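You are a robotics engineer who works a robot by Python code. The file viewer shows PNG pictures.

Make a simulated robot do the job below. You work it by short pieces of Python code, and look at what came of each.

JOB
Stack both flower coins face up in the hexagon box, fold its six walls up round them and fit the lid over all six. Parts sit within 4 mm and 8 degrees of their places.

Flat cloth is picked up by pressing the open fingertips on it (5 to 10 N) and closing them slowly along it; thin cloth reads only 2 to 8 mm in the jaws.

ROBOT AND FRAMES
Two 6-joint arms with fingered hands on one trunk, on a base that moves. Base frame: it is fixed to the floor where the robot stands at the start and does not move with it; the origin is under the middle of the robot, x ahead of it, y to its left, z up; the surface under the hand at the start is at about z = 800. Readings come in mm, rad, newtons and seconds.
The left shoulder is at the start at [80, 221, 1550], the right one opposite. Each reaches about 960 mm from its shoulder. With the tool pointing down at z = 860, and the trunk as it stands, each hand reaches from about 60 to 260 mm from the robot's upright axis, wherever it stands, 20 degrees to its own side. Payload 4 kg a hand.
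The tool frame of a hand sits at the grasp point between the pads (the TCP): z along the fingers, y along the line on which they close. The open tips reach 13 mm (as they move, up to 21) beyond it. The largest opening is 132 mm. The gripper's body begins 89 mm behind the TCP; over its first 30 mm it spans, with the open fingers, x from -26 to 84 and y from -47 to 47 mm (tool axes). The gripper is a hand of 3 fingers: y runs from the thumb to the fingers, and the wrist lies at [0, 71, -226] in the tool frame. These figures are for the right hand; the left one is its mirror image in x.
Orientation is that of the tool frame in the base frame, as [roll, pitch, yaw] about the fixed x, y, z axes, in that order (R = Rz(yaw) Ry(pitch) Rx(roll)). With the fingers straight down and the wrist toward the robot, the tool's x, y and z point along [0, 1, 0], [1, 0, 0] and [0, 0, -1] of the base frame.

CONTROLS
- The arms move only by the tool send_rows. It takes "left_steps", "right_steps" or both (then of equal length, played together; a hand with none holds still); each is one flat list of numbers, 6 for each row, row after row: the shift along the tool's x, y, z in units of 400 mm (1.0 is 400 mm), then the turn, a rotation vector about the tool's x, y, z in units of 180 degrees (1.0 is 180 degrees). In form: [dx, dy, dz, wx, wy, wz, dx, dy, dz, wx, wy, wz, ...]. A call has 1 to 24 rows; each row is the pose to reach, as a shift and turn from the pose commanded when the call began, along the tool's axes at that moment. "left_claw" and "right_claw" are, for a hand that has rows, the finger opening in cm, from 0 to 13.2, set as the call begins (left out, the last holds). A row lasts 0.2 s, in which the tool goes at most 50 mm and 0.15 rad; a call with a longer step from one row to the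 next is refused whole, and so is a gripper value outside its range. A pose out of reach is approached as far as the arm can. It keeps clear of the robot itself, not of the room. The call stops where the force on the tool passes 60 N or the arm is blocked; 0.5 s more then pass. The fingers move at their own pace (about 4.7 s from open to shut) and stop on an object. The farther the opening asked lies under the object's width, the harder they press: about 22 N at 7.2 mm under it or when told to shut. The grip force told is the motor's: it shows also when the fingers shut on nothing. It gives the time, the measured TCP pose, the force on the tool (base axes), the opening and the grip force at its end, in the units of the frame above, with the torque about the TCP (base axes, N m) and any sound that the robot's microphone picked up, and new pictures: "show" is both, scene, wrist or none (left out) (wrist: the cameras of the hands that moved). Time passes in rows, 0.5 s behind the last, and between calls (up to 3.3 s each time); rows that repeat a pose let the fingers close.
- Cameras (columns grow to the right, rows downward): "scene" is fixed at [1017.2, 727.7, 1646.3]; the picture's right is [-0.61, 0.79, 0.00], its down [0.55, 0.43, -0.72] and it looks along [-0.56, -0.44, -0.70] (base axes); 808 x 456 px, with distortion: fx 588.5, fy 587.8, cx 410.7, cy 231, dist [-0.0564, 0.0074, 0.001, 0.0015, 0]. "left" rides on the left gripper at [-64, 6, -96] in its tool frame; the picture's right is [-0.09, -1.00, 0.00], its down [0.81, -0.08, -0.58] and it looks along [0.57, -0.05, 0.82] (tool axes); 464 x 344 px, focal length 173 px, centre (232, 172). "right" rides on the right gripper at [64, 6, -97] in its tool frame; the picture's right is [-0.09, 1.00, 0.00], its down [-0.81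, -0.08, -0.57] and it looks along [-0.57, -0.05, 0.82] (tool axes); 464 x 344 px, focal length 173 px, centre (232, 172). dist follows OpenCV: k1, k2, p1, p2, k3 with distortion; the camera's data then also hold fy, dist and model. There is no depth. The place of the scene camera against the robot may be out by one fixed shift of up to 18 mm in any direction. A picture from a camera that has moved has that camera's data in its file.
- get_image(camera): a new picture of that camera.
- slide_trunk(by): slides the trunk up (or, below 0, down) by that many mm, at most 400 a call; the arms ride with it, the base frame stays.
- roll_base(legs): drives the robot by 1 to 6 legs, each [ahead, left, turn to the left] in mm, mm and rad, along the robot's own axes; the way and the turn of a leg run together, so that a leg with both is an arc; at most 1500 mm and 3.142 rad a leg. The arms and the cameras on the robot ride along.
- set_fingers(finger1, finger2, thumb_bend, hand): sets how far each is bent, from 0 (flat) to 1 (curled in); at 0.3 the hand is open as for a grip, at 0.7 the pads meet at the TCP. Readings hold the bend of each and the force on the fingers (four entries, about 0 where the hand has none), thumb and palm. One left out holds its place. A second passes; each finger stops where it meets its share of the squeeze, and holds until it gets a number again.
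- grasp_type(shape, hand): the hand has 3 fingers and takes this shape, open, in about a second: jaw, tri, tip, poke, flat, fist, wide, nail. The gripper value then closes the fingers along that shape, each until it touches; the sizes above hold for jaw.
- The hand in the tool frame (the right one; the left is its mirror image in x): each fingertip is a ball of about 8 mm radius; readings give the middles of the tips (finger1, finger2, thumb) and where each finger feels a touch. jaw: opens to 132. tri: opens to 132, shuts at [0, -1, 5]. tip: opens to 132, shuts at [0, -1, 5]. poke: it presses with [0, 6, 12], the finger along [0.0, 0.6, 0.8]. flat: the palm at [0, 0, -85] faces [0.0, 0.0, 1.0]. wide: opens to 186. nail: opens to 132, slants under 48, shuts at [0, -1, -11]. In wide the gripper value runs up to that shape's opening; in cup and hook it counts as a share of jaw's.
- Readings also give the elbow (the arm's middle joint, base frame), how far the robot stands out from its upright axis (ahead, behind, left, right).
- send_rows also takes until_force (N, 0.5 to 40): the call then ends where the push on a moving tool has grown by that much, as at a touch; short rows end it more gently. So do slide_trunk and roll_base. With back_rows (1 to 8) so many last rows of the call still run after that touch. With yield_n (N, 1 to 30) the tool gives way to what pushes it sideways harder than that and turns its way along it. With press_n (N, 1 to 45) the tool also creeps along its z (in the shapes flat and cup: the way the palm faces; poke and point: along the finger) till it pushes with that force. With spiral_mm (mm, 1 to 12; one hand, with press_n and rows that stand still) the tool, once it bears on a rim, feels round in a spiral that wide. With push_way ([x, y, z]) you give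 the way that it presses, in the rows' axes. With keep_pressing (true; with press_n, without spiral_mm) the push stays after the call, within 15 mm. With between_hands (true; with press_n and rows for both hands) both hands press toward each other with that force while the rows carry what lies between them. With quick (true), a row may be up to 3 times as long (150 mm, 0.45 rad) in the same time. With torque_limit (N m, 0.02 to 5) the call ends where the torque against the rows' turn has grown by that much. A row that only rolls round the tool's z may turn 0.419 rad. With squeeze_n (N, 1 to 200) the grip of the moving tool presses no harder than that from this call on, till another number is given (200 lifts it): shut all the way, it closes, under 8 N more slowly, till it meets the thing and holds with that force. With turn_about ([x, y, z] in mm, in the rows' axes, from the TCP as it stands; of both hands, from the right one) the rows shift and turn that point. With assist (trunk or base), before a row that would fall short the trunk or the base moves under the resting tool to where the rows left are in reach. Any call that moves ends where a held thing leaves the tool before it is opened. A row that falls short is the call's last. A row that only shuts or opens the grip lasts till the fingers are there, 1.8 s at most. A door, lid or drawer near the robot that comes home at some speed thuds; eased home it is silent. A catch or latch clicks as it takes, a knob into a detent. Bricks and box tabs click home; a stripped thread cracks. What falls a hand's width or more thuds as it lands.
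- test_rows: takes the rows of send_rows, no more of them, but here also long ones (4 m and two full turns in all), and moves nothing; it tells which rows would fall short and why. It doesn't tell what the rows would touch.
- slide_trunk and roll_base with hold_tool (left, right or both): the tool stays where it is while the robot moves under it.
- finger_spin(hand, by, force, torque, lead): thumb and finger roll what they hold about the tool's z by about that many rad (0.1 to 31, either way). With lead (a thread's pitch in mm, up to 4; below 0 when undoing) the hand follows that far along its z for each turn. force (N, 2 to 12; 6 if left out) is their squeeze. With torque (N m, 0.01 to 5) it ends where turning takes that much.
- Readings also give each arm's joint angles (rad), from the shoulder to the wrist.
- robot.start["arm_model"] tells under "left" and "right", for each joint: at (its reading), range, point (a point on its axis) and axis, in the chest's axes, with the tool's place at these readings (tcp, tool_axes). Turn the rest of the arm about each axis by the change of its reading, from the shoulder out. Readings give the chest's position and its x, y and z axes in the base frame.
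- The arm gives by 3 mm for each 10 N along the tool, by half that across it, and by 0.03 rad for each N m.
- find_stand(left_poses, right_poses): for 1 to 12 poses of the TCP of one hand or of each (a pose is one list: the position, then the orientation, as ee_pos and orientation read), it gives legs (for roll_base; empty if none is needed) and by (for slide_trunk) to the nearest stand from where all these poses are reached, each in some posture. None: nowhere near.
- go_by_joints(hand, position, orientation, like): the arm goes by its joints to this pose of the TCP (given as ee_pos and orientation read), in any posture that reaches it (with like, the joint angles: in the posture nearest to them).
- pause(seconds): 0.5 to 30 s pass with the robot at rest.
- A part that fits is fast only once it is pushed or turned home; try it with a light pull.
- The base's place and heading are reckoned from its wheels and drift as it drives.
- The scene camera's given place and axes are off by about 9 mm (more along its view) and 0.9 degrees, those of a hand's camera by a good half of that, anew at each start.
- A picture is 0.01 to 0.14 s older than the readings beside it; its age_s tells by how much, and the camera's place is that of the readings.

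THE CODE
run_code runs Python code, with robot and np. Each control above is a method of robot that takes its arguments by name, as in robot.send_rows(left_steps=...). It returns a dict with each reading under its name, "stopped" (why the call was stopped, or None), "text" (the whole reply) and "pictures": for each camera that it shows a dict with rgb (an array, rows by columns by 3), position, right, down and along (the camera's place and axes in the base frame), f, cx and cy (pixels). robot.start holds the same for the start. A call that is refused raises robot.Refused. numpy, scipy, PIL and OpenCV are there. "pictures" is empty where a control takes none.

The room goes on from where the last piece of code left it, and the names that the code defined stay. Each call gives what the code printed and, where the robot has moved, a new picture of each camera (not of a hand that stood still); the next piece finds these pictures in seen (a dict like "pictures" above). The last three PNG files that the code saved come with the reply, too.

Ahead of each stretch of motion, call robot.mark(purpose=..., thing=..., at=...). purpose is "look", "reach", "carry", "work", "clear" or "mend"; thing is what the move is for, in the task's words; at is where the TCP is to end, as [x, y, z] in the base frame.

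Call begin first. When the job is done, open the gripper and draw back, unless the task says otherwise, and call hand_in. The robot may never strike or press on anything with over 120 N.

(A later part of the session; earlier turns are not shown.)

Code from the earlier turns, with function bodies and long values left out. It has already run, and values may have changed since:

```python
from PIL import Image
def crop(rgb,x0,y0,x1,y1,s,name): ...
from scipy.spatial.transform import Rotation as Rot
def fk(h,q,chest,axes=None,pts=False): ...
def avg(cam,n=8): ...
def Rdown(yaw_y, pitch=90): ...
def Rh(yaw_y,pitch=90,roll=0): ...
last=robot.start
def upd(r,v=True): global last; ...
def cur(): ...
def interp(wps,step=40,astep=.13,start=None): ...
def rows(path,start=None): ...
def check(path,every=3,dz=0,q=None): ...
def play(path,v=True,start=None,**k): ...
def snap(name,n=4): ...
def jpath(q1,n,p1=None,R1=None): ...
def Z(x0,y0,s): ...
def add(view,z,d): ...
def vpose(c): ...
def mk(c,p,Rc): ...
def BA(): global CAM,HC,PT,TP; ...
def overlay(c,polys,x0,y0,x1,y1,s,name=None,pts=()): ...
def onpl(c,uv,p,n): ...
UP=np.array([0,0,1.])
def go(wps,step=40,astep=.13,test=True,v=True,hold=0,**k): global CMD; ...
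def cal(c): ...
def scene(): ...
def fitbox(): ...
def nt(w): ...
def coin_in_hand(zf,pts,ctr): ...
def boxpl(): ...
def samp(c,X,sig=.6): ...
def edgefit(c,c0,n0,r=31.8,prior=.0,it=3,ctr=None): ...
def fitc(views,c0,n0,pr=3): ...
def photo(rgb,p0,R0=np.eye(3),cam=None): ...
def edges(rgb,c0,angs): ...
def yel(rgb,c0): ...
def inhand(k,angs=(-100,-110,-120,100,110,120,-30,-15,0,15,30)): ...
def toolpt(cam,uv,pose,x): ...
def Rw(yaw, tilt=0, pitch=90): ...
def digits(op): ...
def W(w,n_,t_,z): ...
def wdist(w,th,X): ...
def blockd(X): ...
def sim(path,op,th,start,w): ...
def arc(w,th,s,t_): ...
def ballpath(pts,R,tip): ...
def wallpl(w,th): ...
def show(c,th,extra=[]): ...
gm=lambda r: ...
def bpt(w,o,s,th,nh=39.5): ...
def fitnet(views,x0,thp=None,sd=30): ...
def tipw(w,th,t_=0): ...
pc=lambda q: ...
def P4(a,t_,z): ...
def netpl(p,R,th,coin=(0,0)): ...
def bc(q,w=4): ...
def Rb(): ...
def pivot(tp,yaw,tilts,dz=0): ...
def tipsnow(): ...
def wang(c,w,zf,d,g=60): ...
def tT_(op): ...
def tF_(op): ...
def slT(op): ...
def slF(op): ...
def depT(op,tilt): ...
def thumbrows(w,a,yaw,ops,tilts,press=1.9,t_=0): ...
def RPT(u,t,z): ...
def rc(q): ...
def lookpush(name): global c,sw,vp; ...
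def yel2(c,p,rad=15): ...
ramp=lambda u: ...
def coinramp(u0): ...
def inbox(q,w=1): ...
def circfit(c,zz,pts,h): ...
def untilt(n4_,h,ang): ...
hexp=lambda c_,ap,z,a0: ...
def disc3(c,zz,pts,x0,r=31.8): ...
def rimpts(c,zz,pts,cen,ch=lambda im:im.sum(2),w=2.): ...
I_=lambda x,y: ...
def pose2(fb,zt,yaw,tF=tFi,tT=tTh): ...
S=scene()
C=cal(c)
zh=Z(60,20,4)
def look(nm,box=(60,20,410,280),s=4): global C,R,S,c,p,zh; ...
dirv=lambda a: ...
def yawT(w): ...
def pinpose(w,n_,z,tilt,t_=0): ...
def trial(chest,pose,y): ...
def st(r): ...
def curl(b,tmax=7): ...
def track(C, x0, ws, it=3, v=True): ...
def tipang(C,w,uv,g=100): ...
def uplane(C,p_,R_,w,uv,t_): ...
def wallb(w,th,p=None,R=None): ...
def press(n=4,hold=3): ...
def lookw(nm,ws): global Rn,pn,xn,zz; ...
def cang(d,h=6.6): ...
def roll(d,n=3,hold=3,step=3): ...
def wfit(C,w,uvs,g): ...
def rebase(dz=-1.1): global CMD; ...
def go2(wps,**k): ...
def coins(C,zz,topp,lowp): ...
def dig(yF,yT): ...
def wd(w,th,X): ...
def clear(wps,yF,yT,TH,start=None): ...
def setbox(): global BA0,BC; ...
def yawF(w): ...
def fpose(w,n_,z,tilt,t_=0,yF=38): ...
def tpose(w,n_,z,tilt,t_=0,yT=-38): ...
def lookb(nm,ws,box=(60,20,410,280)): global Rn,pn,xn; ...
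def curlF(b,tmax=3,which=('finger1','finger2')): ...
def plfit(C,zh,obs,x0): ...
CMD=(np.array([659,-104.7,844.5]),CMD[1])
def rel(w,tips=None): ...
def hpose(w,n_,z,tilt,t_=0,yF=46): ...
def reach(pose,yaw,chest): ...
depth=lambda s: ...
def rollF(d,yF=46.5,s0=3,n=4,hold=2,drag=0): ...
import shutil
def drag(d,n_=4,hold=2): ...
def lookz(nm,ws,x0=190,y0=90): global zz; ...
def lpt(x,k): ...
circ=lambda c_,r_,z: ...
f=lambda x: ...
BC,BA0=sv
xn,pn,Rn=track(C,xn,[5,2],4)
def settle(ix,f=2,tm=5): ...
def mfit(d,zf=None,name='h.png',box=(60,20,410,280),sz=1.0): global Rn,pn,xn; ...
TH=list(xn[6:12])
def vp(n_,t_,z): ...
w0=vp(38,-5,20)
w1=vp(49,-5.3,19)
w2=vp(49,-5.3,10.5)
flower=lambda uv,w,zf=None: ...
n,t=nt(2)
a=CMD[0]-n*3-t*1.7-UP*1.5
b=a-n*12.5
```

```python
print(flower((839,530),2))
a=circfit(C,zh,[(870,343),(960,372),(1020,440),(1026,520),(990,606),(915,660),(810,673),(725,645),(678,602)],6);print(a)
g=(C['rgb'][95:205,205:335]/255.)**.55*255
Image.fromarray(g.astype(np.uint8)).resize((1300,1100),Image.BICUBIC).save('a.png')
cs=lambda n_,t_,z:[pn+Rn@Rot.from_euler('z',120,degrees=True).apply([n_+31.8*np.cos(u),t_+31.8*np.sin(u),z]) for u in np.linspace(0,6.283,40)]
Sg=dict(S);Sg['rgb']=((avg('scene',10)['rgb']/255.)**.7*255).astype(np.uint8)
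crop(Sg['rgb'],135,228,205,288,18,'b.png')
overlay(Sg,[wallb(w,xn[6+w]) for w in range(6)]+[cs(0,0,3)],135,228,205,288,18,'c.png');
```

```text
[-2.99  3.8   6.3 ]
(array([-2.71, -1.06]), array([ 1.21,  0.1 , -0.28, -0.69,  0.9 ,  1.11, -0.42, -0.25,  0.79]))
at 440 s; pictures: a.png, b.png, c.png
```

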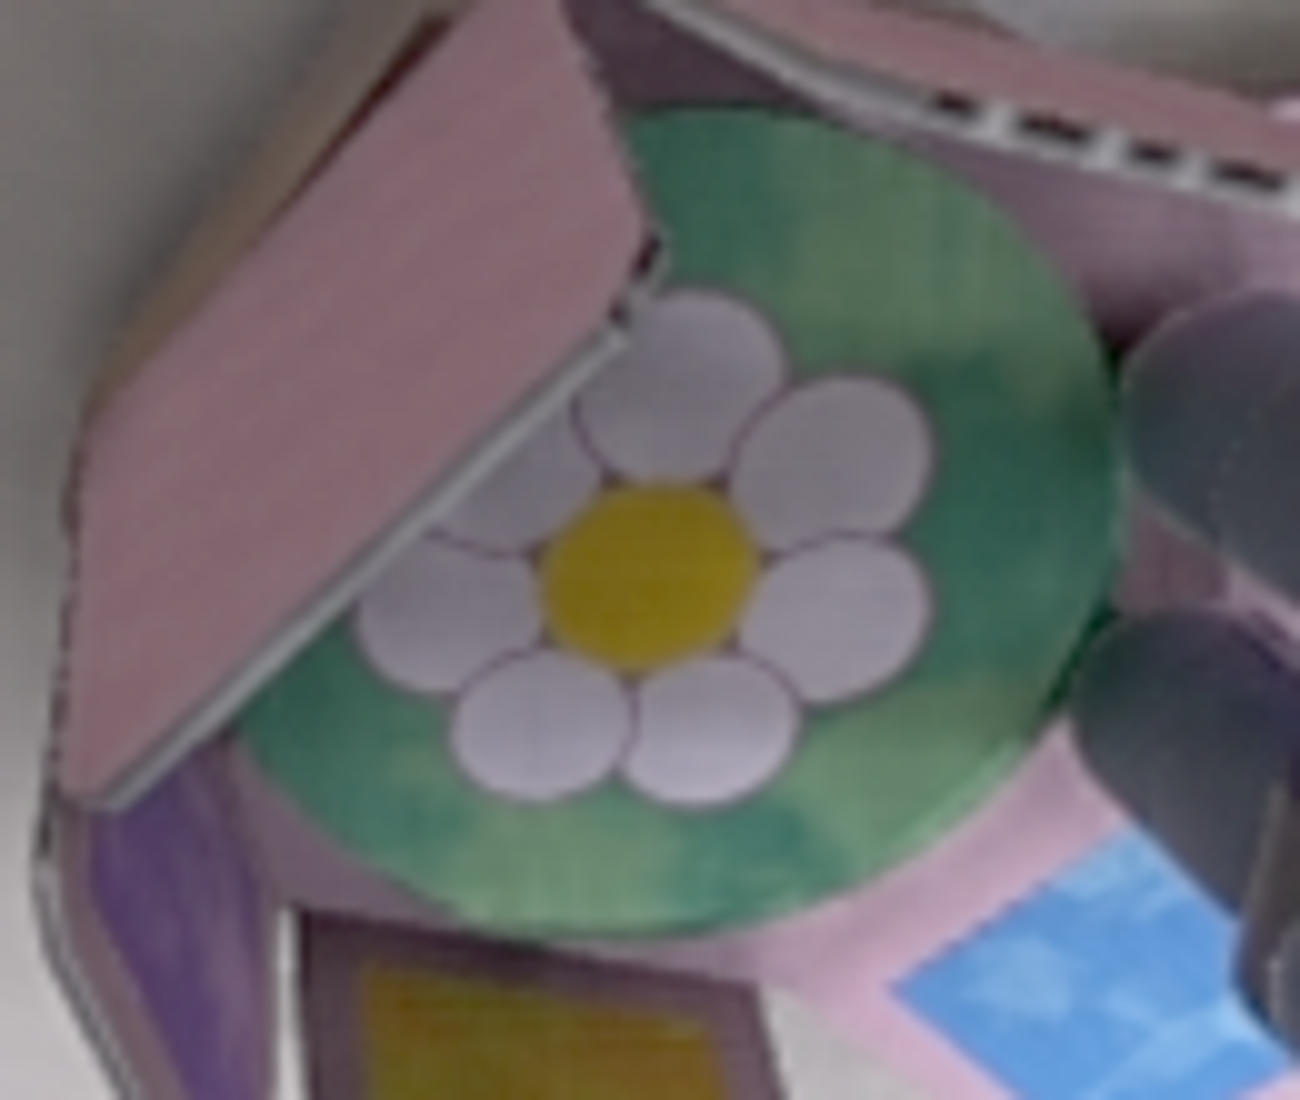

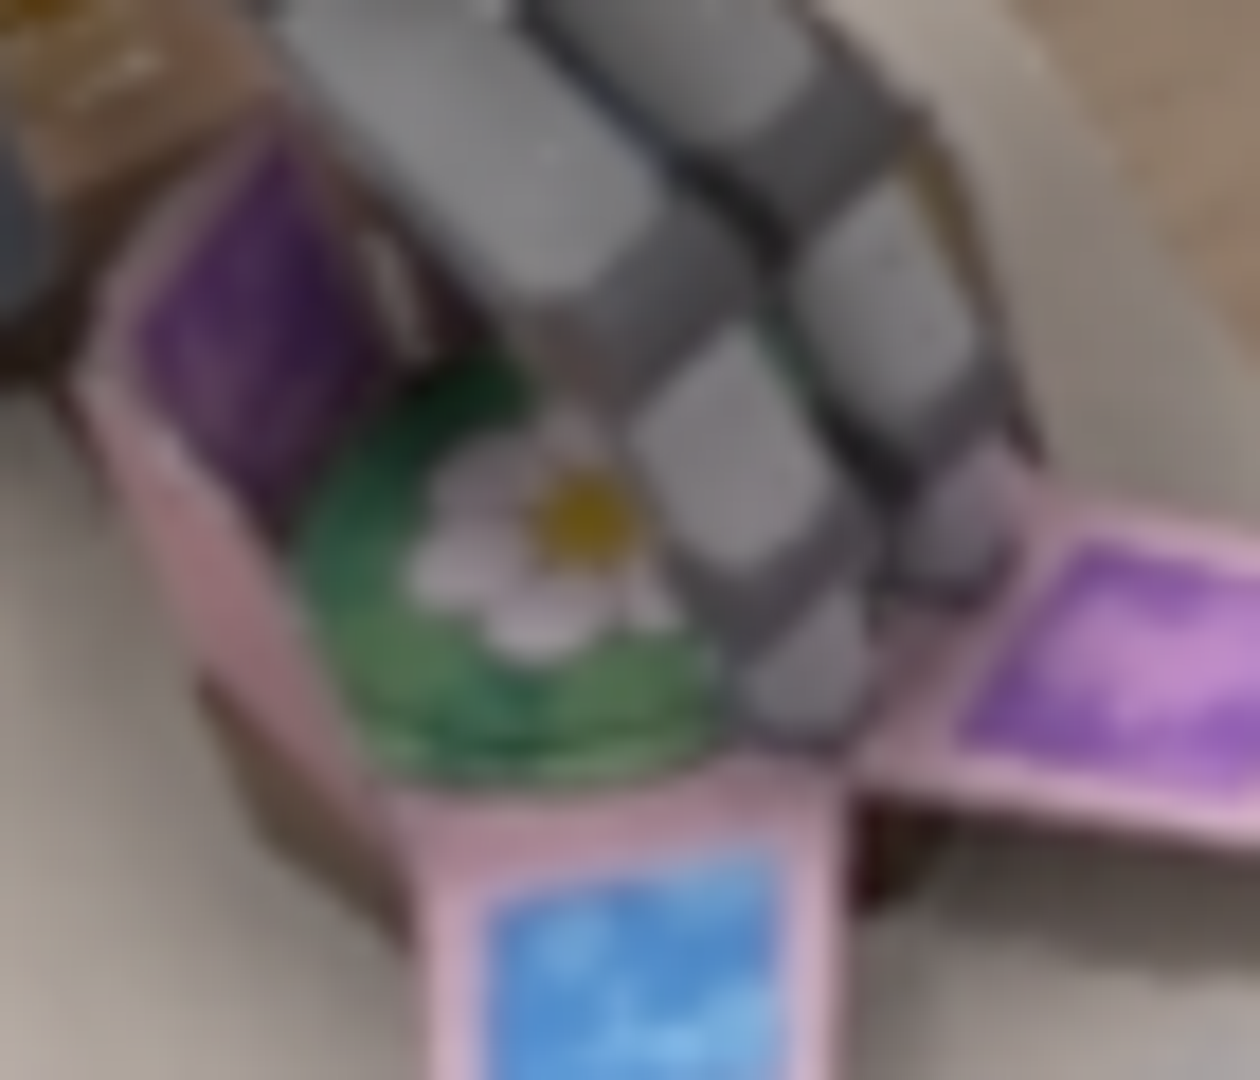

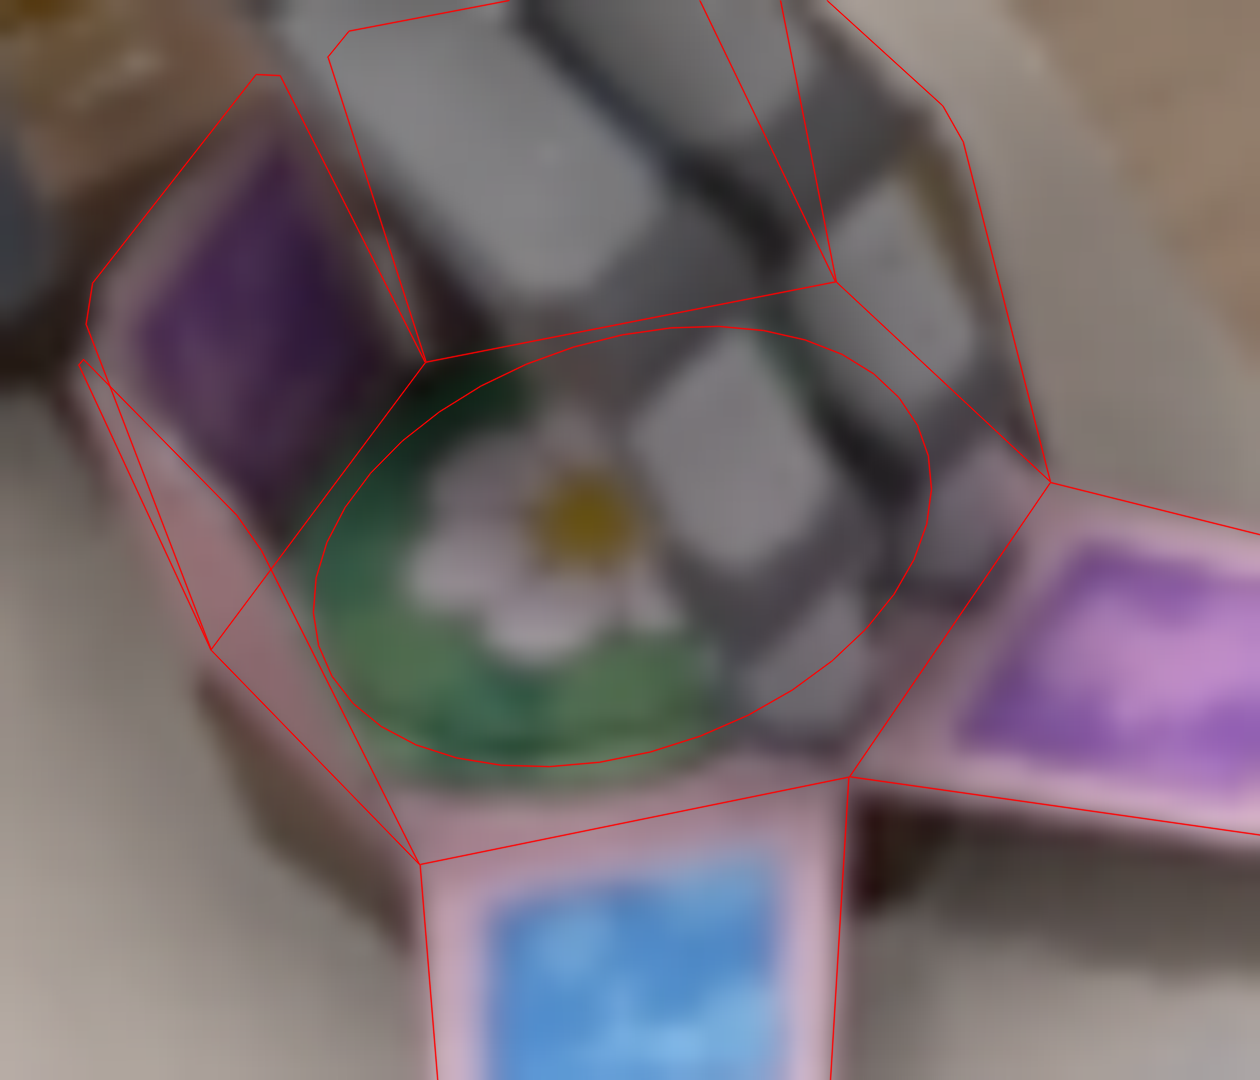

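```python
setbox();BC[2]=826.7;rebase(0)
w0=(CMD[0]+n*3+UP*5,CMD[1]);w1=(CMD[0]+n*22+UP*56,Rw(yawF(2)-6,3));w2=fpose(2,72,52,8,-2,50);w3=fpose(2,97,14,8,-2)
clear([w0,w1],62,-63,TH);clear([w2],52,-53,TH,w1);clear([w3],42,-43,TH,w2)
robot.mark(purpose='reach',thing='wall of the hexagon box',at=fpose(2,88,-13,20,-2)[0].tolist())
r=st(go([w0+(6,),w1+(16,)],v=False))
r=st(go([w2+(9,),w3+(9,)],v=False,right_claw=6.0))
lookb('t1',[1,2]);rel(2)
```

```text
0 walls [31.3  3.8  2.3  8.7 39.2 36.1] block 12 table 28.4 coin -3.6
1 walls [34.8  8.   7.3  9.3 33.5 26.1] block 17 table 33.4 coin 1.4
0 walls [22.  53.7 43.6 17.3 21.3 11.3] block 69 table 69.7 coin 53.2
0 walls [23.2 29.7 11.8 24.5 24.5 16.6] block 97 table 31.4 coin 12.1
  read-cmd [ 0.14 -0.13 -0.84] [-0.08  0.03 -0.02]
442.0 F [0.0, 0.0, 0.0, 0.0, 0.0, 0.0] mean None bend [0.37, 0.37, 0.37] thumb [0.2, -63.1, 3.7] f1 [12.2, 62.2, 5.6] z [689.2, -115.7, 895.6] None None
  read-cmd [-0.22 -0.1  -0.14] [-0.32  0.3   0.11]
444.7 F [0.0, 0.0, 0.0, 0.1, 0.1, 0.1] mean None bend [0.52, 0.52, 0.52] thumb [0.3, -38.4, 4.0] f1 [11.9, 38.3, 5.9] z [670.0, -52.9, 850.8] None None
vpose-cmd [-0.53 -0.48 -0.12]
[ 39.15  89.28 839.63] [ 59.72  77.51 839.77] [ 11.59  17.87 852.3 ] box [ 693.16 -108.84  826.61] rot [-0.07 -0.09 14.53] n 68 mad 0.09
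tip [11.9 38.3  5.9] [97.32 10.73 13.19]
tip [-11.8  38.3   5.6] [ 97.43 -12.97  13.3 ]
tip [  0.3 -38.4   4. ] [21.68 -1.18 25.73]
at 445 s; pictures: scene, right, s.png, h.png
```

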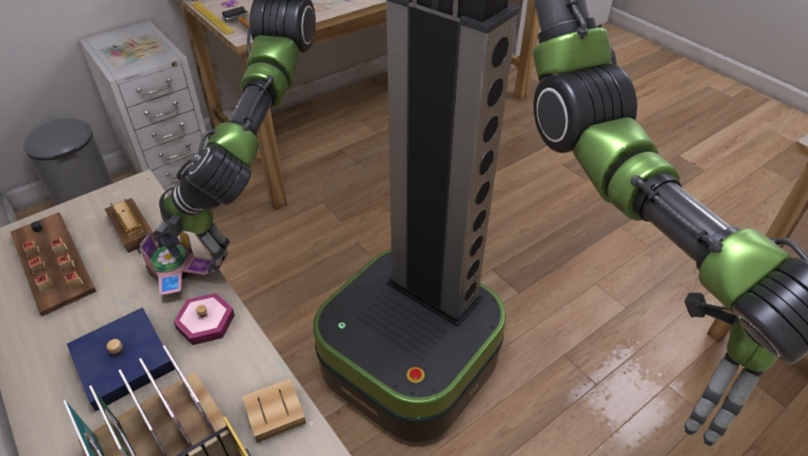

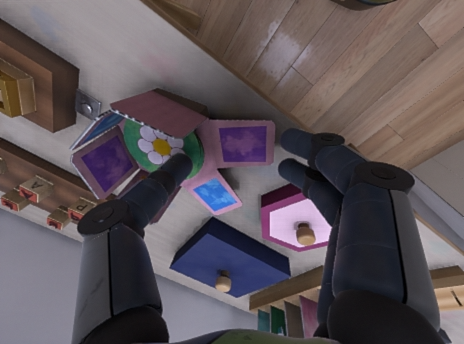

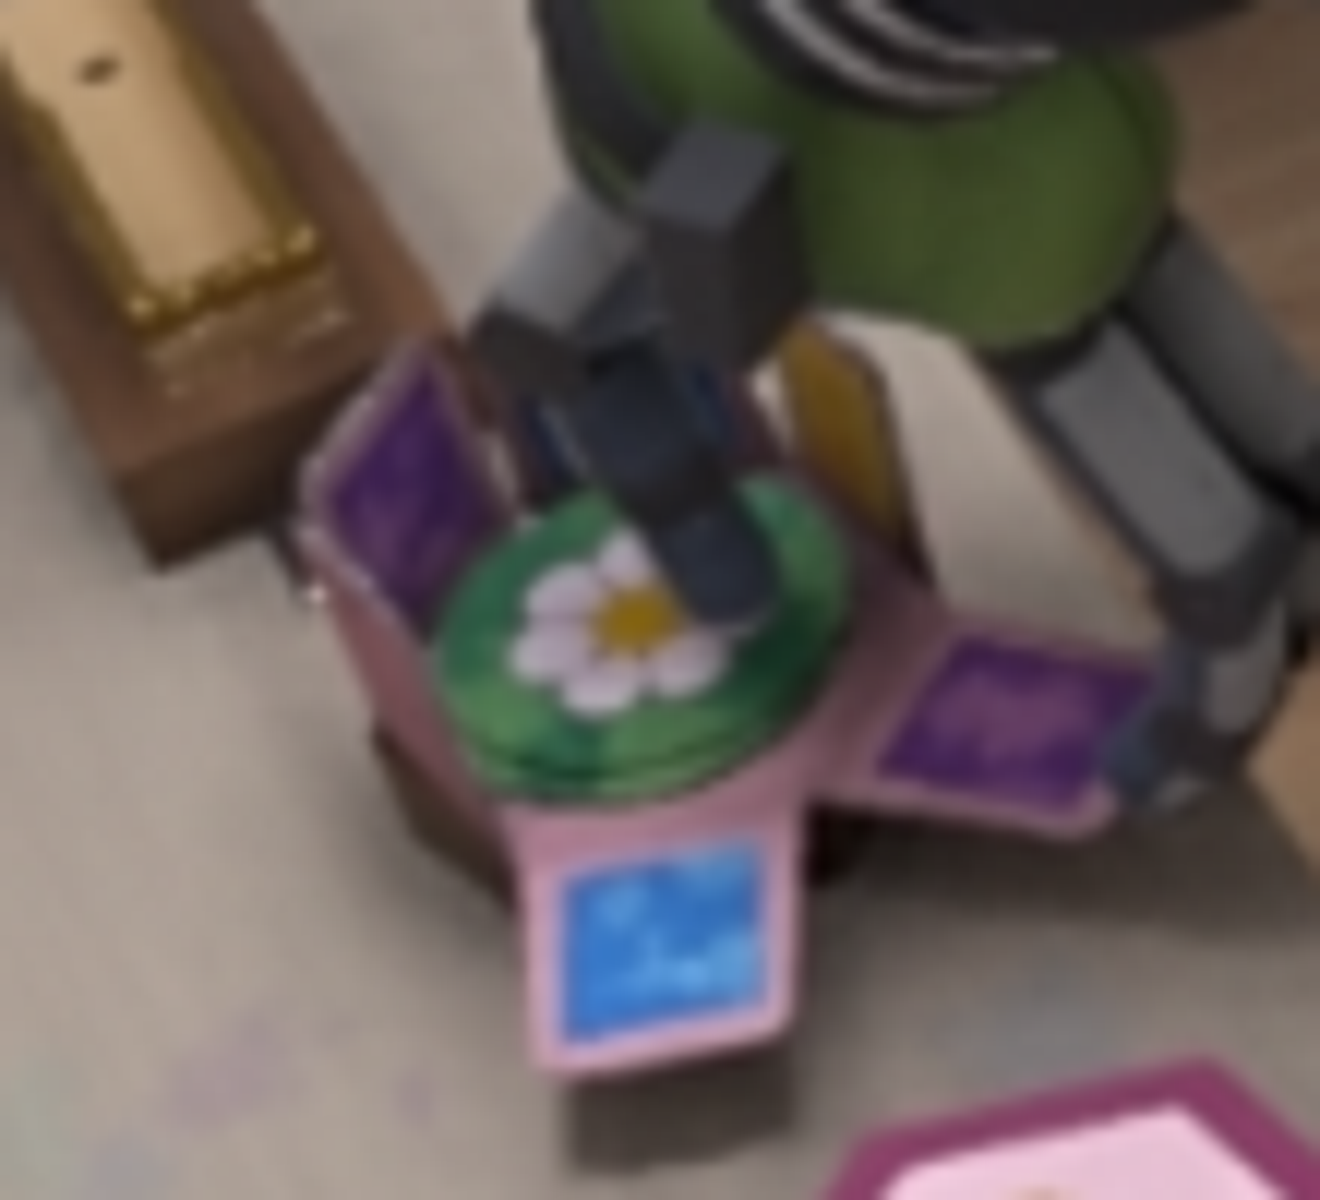

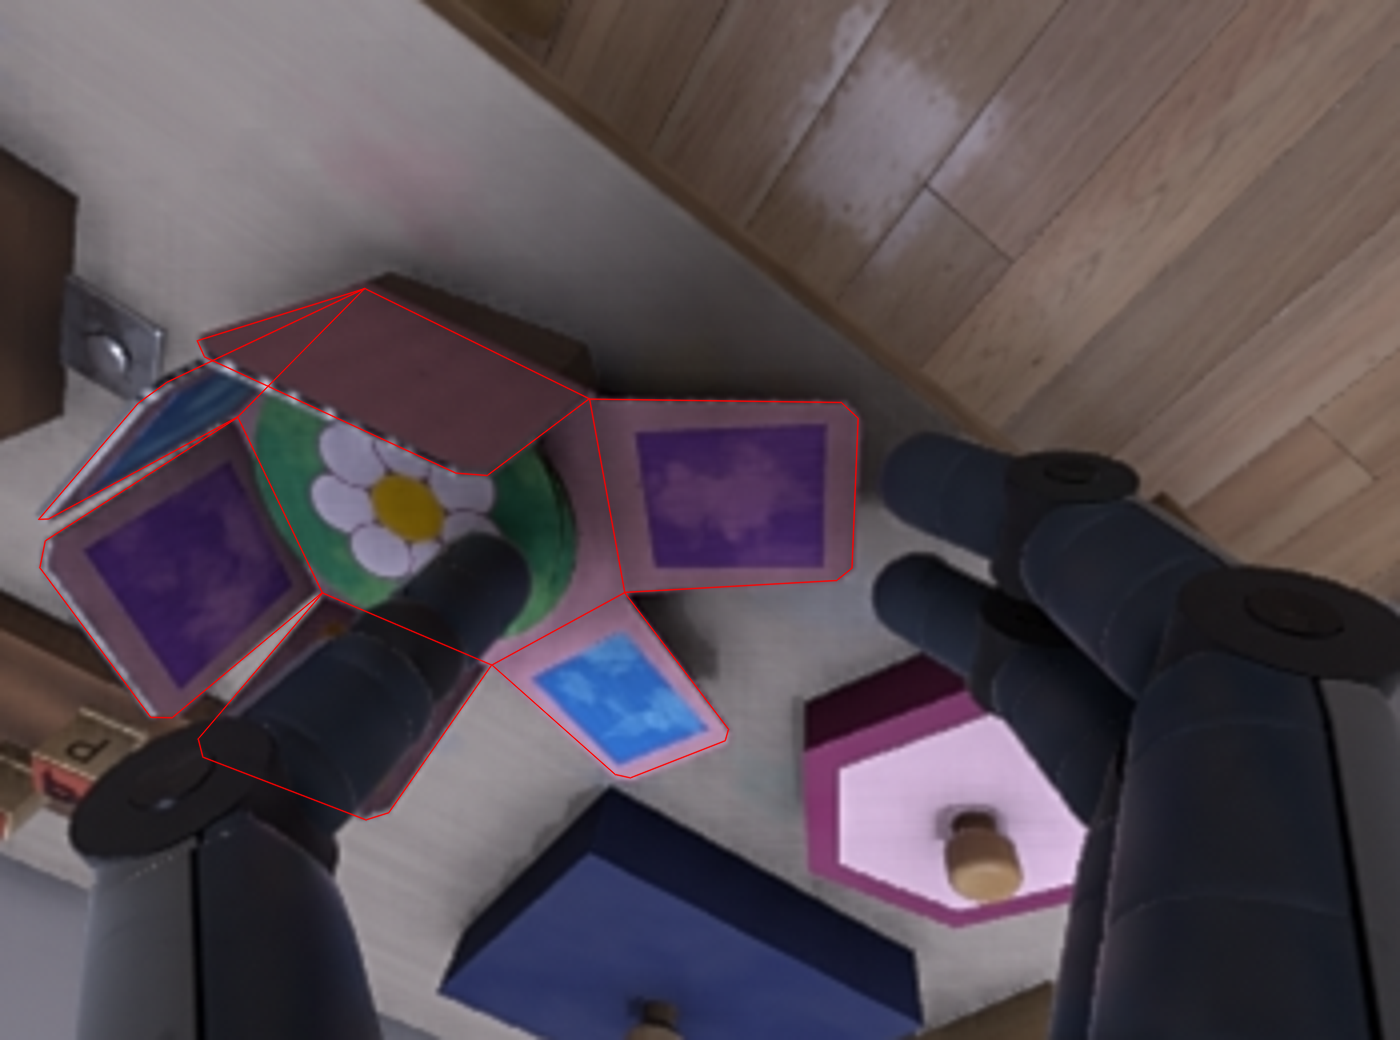

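```python
print(coins(C,zh,[(262,402),(256,460),(290,540),(345,596),(535,455),(562,510),(556,585)],[(578,545),(566,590),(535,625),(570,500)]),flower((407,506),1))
setbox();BC[2]=pn[2];rebase(0)
ws=[fpose(2,98,1,14,-1),fpose(2,96,-6.5,18.5,-1),fpose(2,88.5,-10,20,-1)]
clear(ws,38,-39,TH)
r=st(go([ws[0]+(6,),ws[1]+(4,),ws[2]+(3,)],v=False))
r=press(4,2);settle([4])
lookb('t2',[1,2]);rel(2)
```

```text
top (array([-3.45, -0.34]), array([ 0.71,  0.28, -0.27, -0.01, -0.58,  0.34,  0.84])) low (array([ 0.69, -1.1 ]), array([ 0.06, -0.2 ,  0.12,  0.04]))
top room per wall [np.float64(1.4), np.float64(3.5), np.float64(2.0), np.float64(-1.4), np.float64(-3.5), np.float64(-2.0)]
low room per wall [np.float64(-1.3), np.float64(-0.7), np.float64(0.6), np.float64(1.3), np.float64(0.7), np.float64(-0.6)]
(array([-3.45, -0.34]), array([ 0.69, -1.1 ])) [-4.59 -0.02  6.3 ]
0 walls [36.  24.1  3.7 19.9 36.4 44.4] block 99 table 18.9 coin 6.4
1 walls [38.6 23.2  2.8 19.8 38.3 49.3] block 99 table 11.4 coin 4.7
2 walls [36.2 23.6  0.2 20.6 35.9 45. ] block 99 table 7.9 coin 3.1
  read-cmd [ 0.95  0.71 -0.3 ] [ 0.07 -0.22  0.21]
446.4 F [0.0, 0.1, 0.1, 0.0, 0.1, 0.1] mean None bend [0.52, 0.52, 0.52] thumb [0.3, -38.4, 4.0] f1 [11.9, 38.3, 5.9] z [672.7, -58.0, 834.0] None None
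  read-cmd [ 1.15  0.61 -4.4 ] [ 0.07 -0.22  0.33]
447.3 F [0.0, 0.0, 0.1, 0.0, 1.1, 0.0] mean [0.01, -0.01, 0.34] bend [0.52, 0.52, 0.52] thumb [0.3, -38.4, 4.0] f1 [11.9, 38.3, 5.9] z [672.9, -58.1, 829.9] 4 None
447.8 F [0.0, 0.0, 0.0, 0.0, 2.7, 0.1] mean [-0.51, 0.13, 1.53] bend [0.52, 0.52, 0.52] thumb [0.5, -39.8, 3.7] f1 [11.9, 38.3, 5.9] z [673.0, -58.0, 829.6] 4 None
vpose-cmd [ 1.36  0.62 -5.11]
[ 36.07  81.28 810.43] [ 56.67  69.55 810.8 ] [  9.68  12.73 839.41] box [ 694.58 -108.53  826.49] rot [-0.02 -0.17 14.47] n 72 mad 0.09
tip [11.9 38.3  5.9] [ 88.73  10.96 -15.92]
tip [-11.8  38.3   5.6] [ 88.89 -12.74 -15.62]
tip [  0.5 -39.8   3.7] [16.15 -0.61 12.94]
at 448 s; pictures: scene, right, s.png, h.png
```

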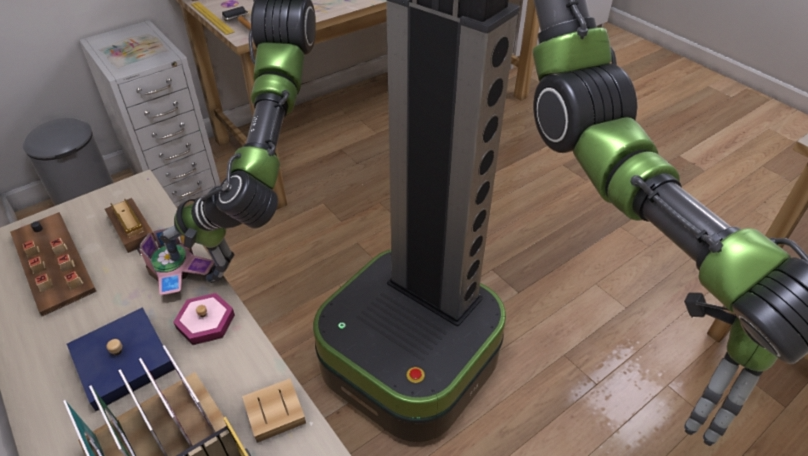

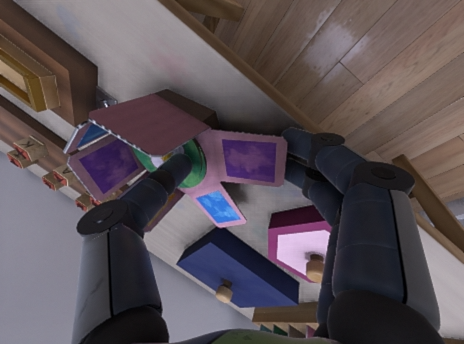

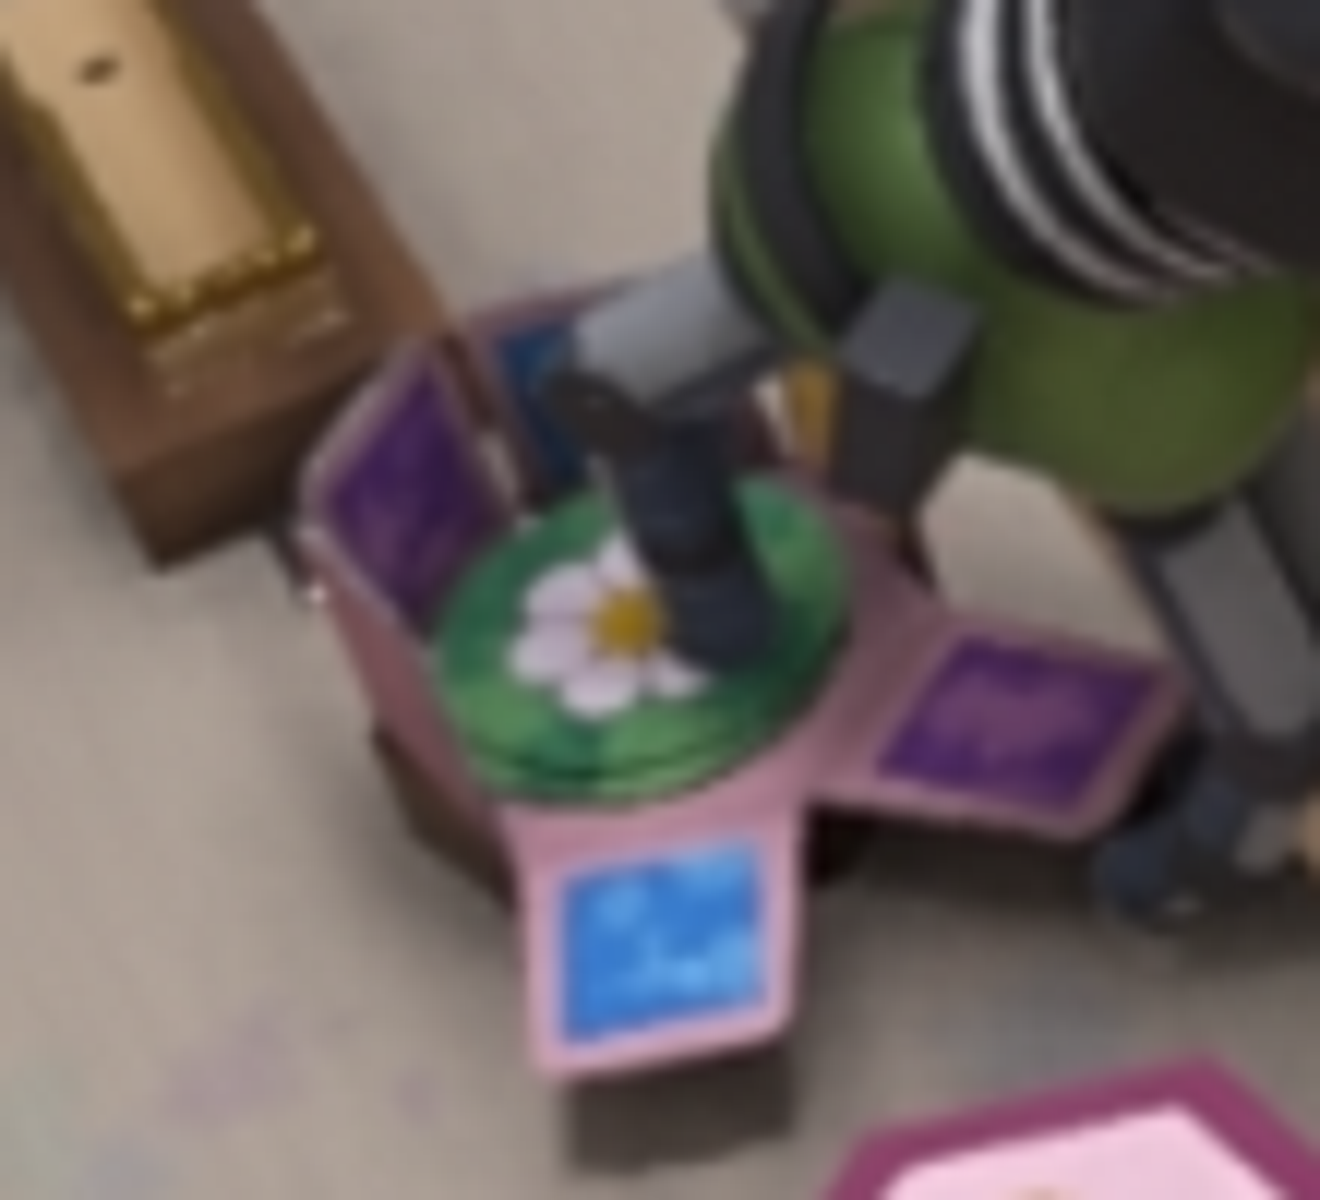

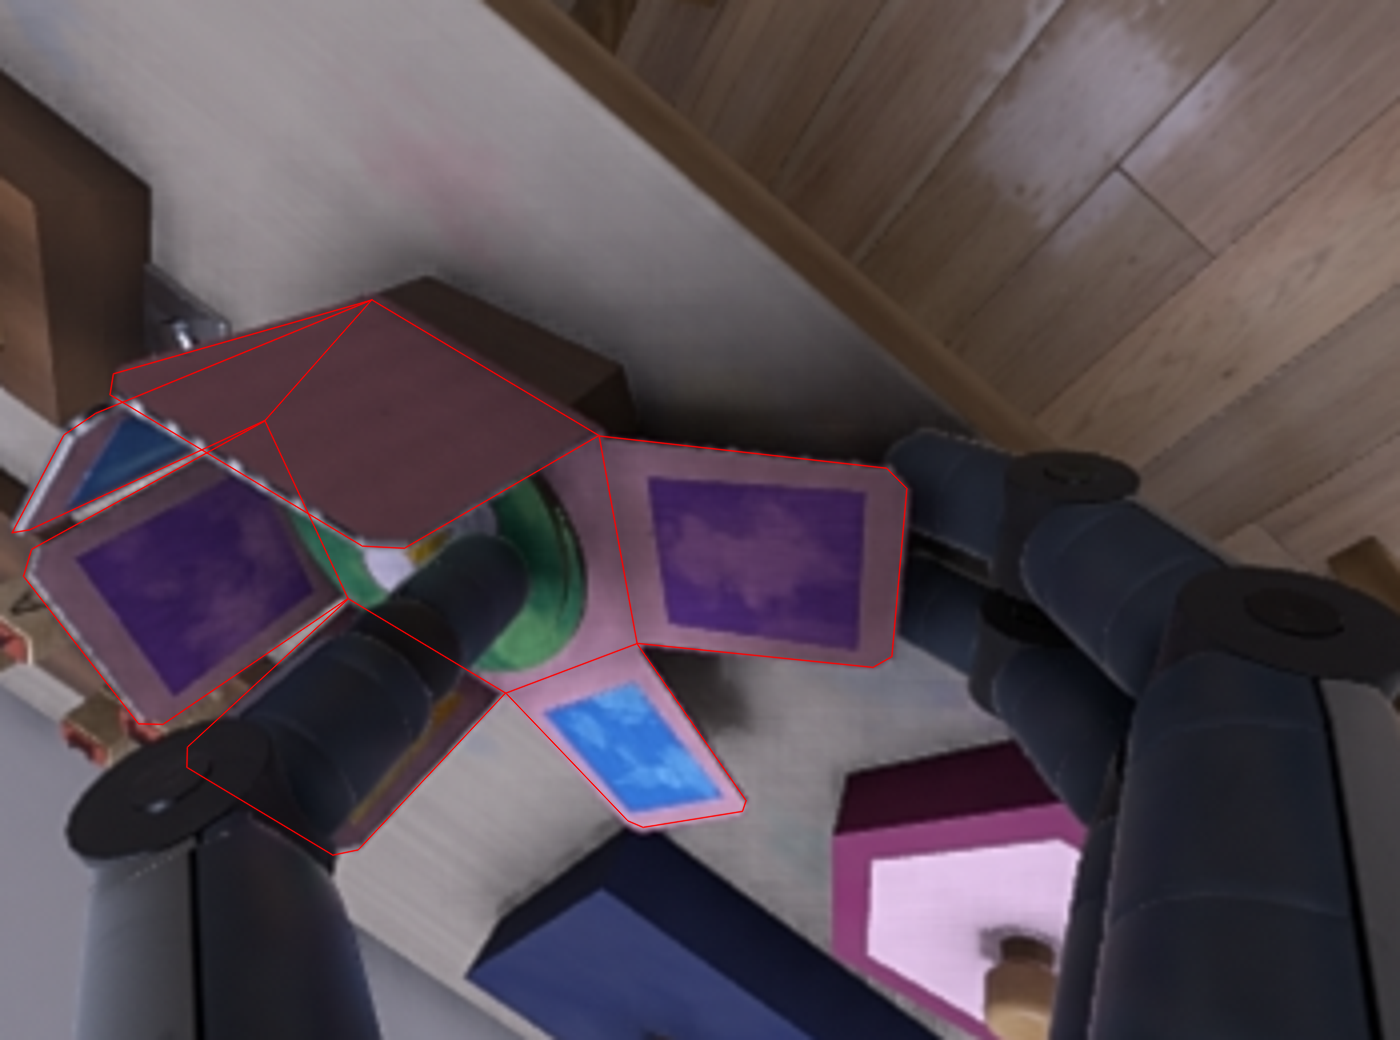

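```python
import inspect
st(last);print(xn,pn,TH);look('u0');overlay(C,[wallb(w,xn[6+w]) for w in range(6)],60,20,410,280,4,'h2.png');rel(2)
```

```text
447.8 F [0.0, 0.0, 0.0, 0.0, 2.7, 0.1] mean [-0.51, 0.13, 1.53] bend [0.52, 0.52, 0.52] thumb [0.5, -39.8, 3.7] f1 [11.9, 38.3, 5.9] z [673.0, -58.0, 829.6] 4 None
[ 694.58 -108.53  826.49   -0.     -0.      0.25   88.65    0.      0.     84.38   91.02   89.43    7.91    4.7 ] [ 694.58 -108.53  826.49] [np.float64(88.64979218101898), np.float64(0.0), np.float64(0.0), np.float64(84.38157290708861), np.float64(91.02408383817237), np.float64(89.42604898606659)]
vpose-cmd [ 1.36  0.62 -5.11]
[ 36.07  81.28 810.43] [ 56.67  69.55 810.8 ] [  9.68  12.73 839.41] tip [11.9 38.3  5.9] [ 88.73  10.96 -15.92]
tip [-11.8  38.3   5.6] [ 88.89 -12.74 -15.62]
tip [  0.5 -39.8   3.7] [16.15 -0.61 12.94]
at 448 s; pictures: s.png, h.png, h2.png
```

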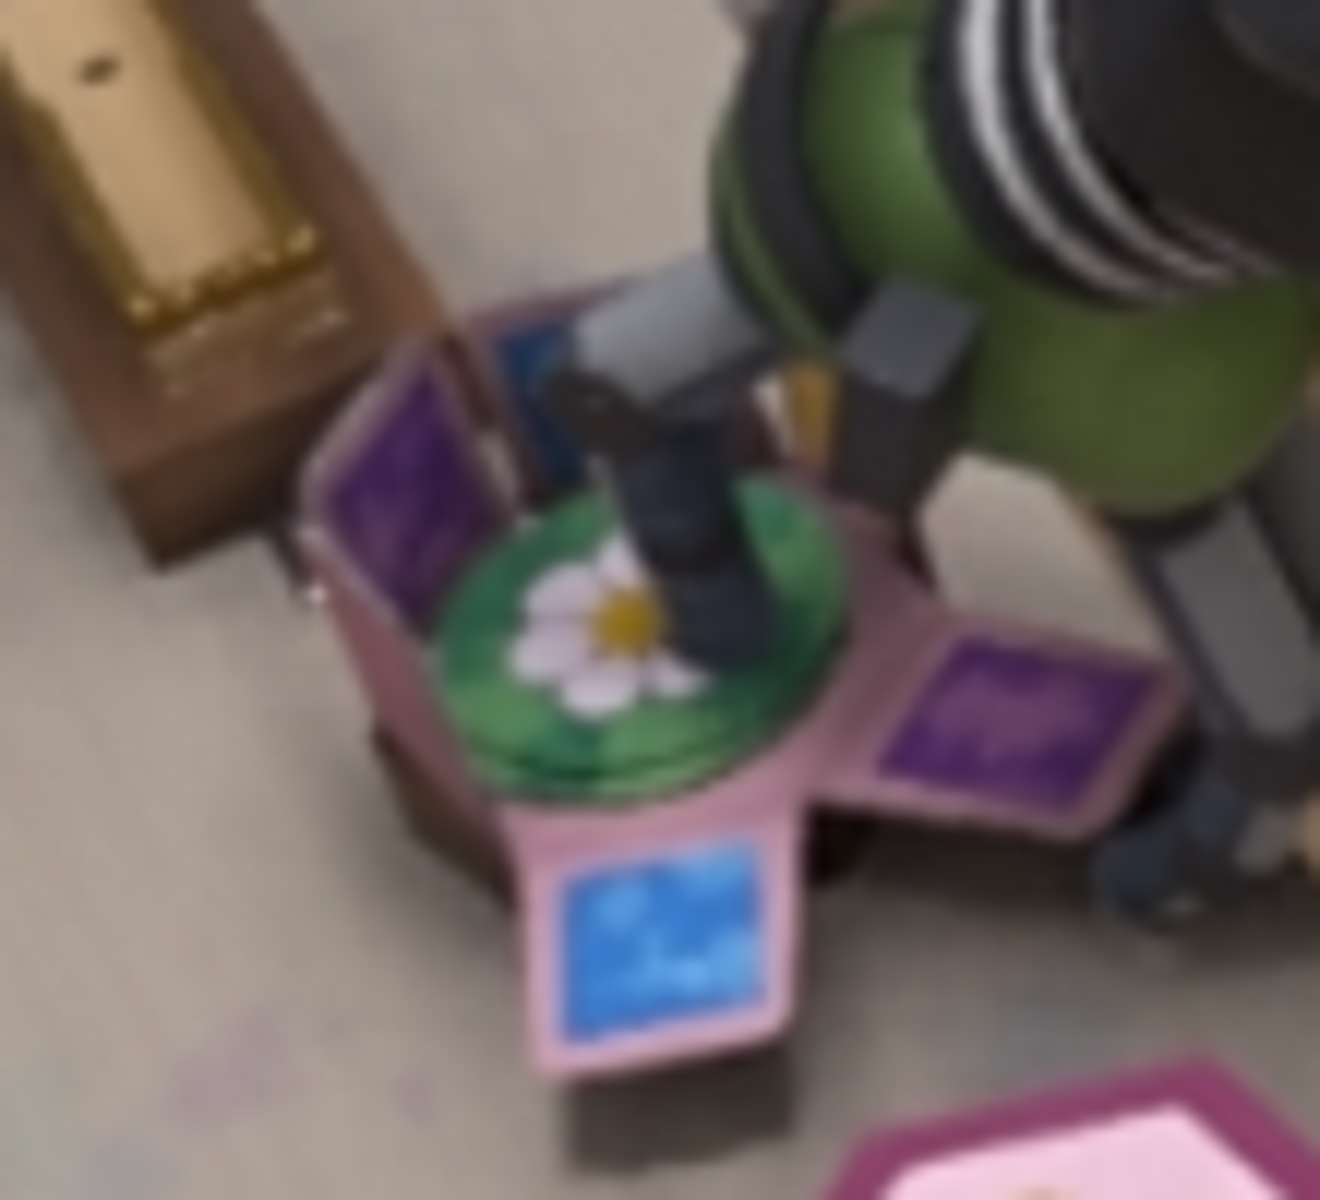

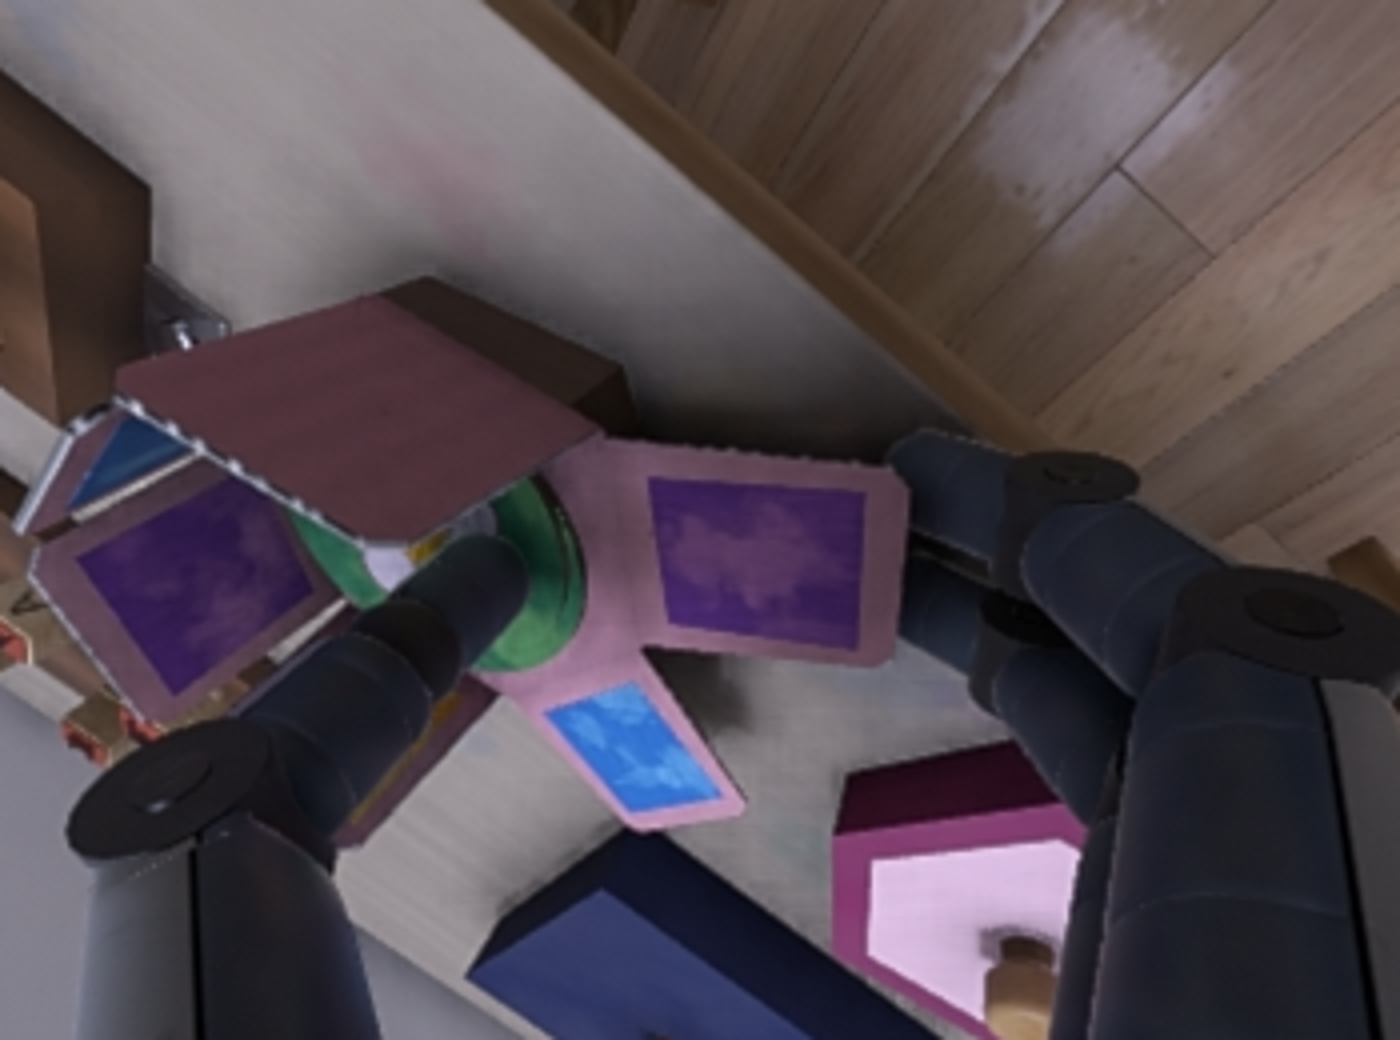

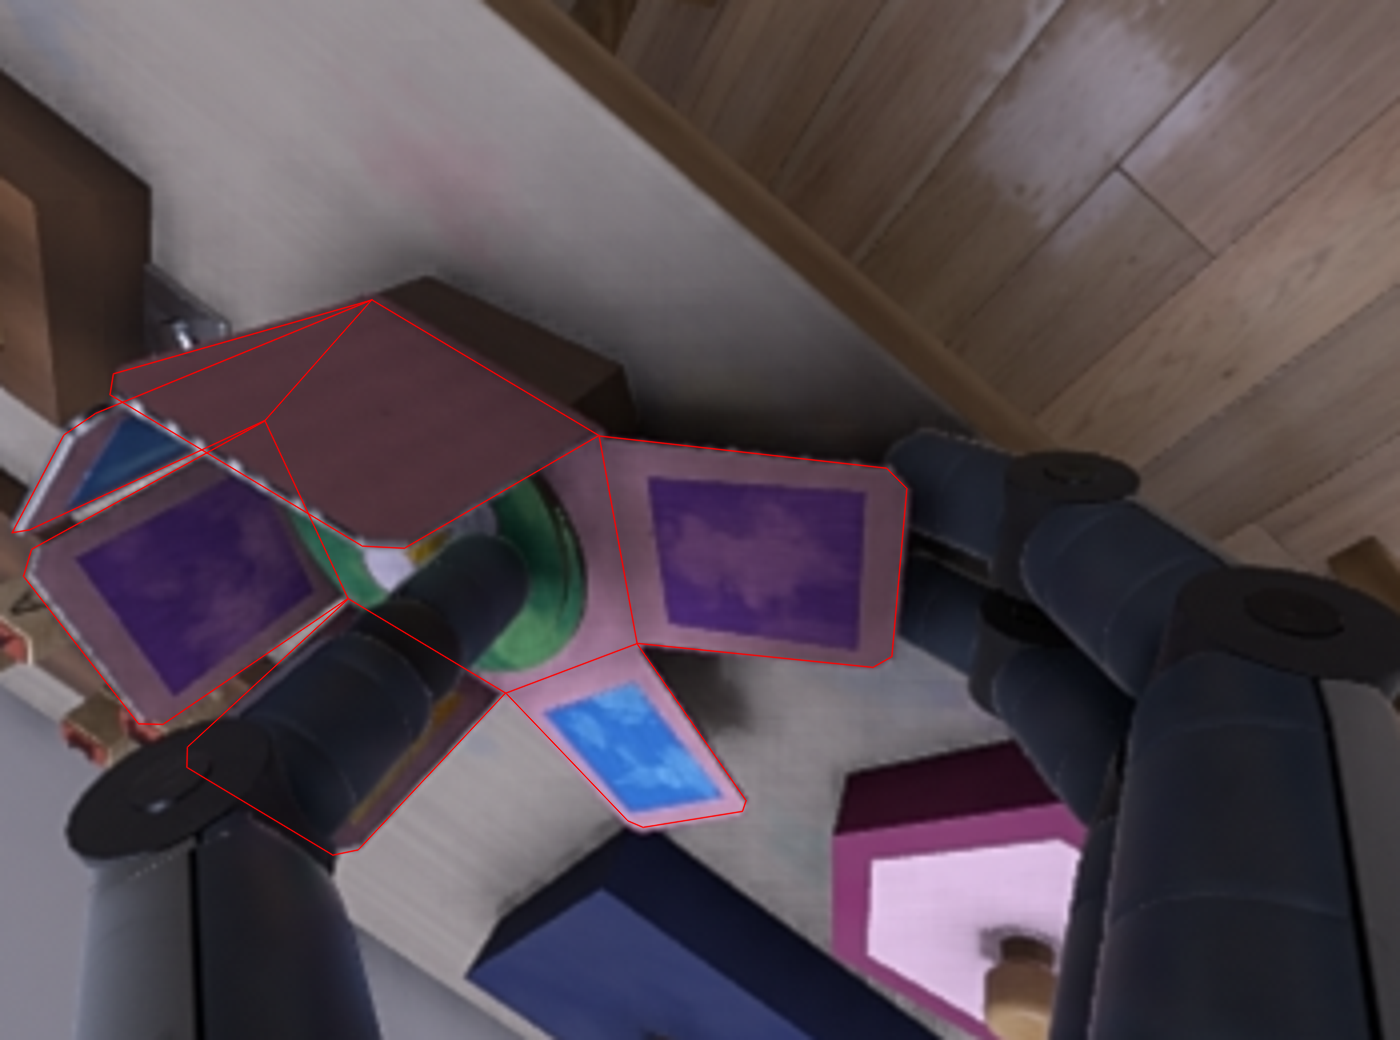

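```python
robot.mark(purpose='work',thing='box wall',at=[float(x) for x in cur()[0]])
r=curlF(.80);look('u1');rel(2)
```

```text
449.2 F [0.0, 0.5, 0.1, 0.0, 3.3, 0.1] mean [-0.65, 0.1, 2.8] bend [0.79, 0.8, 0.51] thumb [0.5, -39.8, 3.7] f1 [12.0, -6.2, -8.1] z [671.8, -58.9, 829.2] None None
vpose-cmd [ 0.86  0.7  -5.3 ]
[ 17.26  49.8  838.71] [ 38.77  37.66 840.97] [  9.52  13.19 839.37] tip [12.  -6.2 -8.1] [52.02 11.4  12.32]
tip [-12.7  -6.8 -10.2] [ 52.29 -13.3   14.5 ]
tip [  0.5 -39.8   3.7] [16.46 -0.24 12.9 ]
at 449 s; pictures: scene, right, s.png, h.png
```

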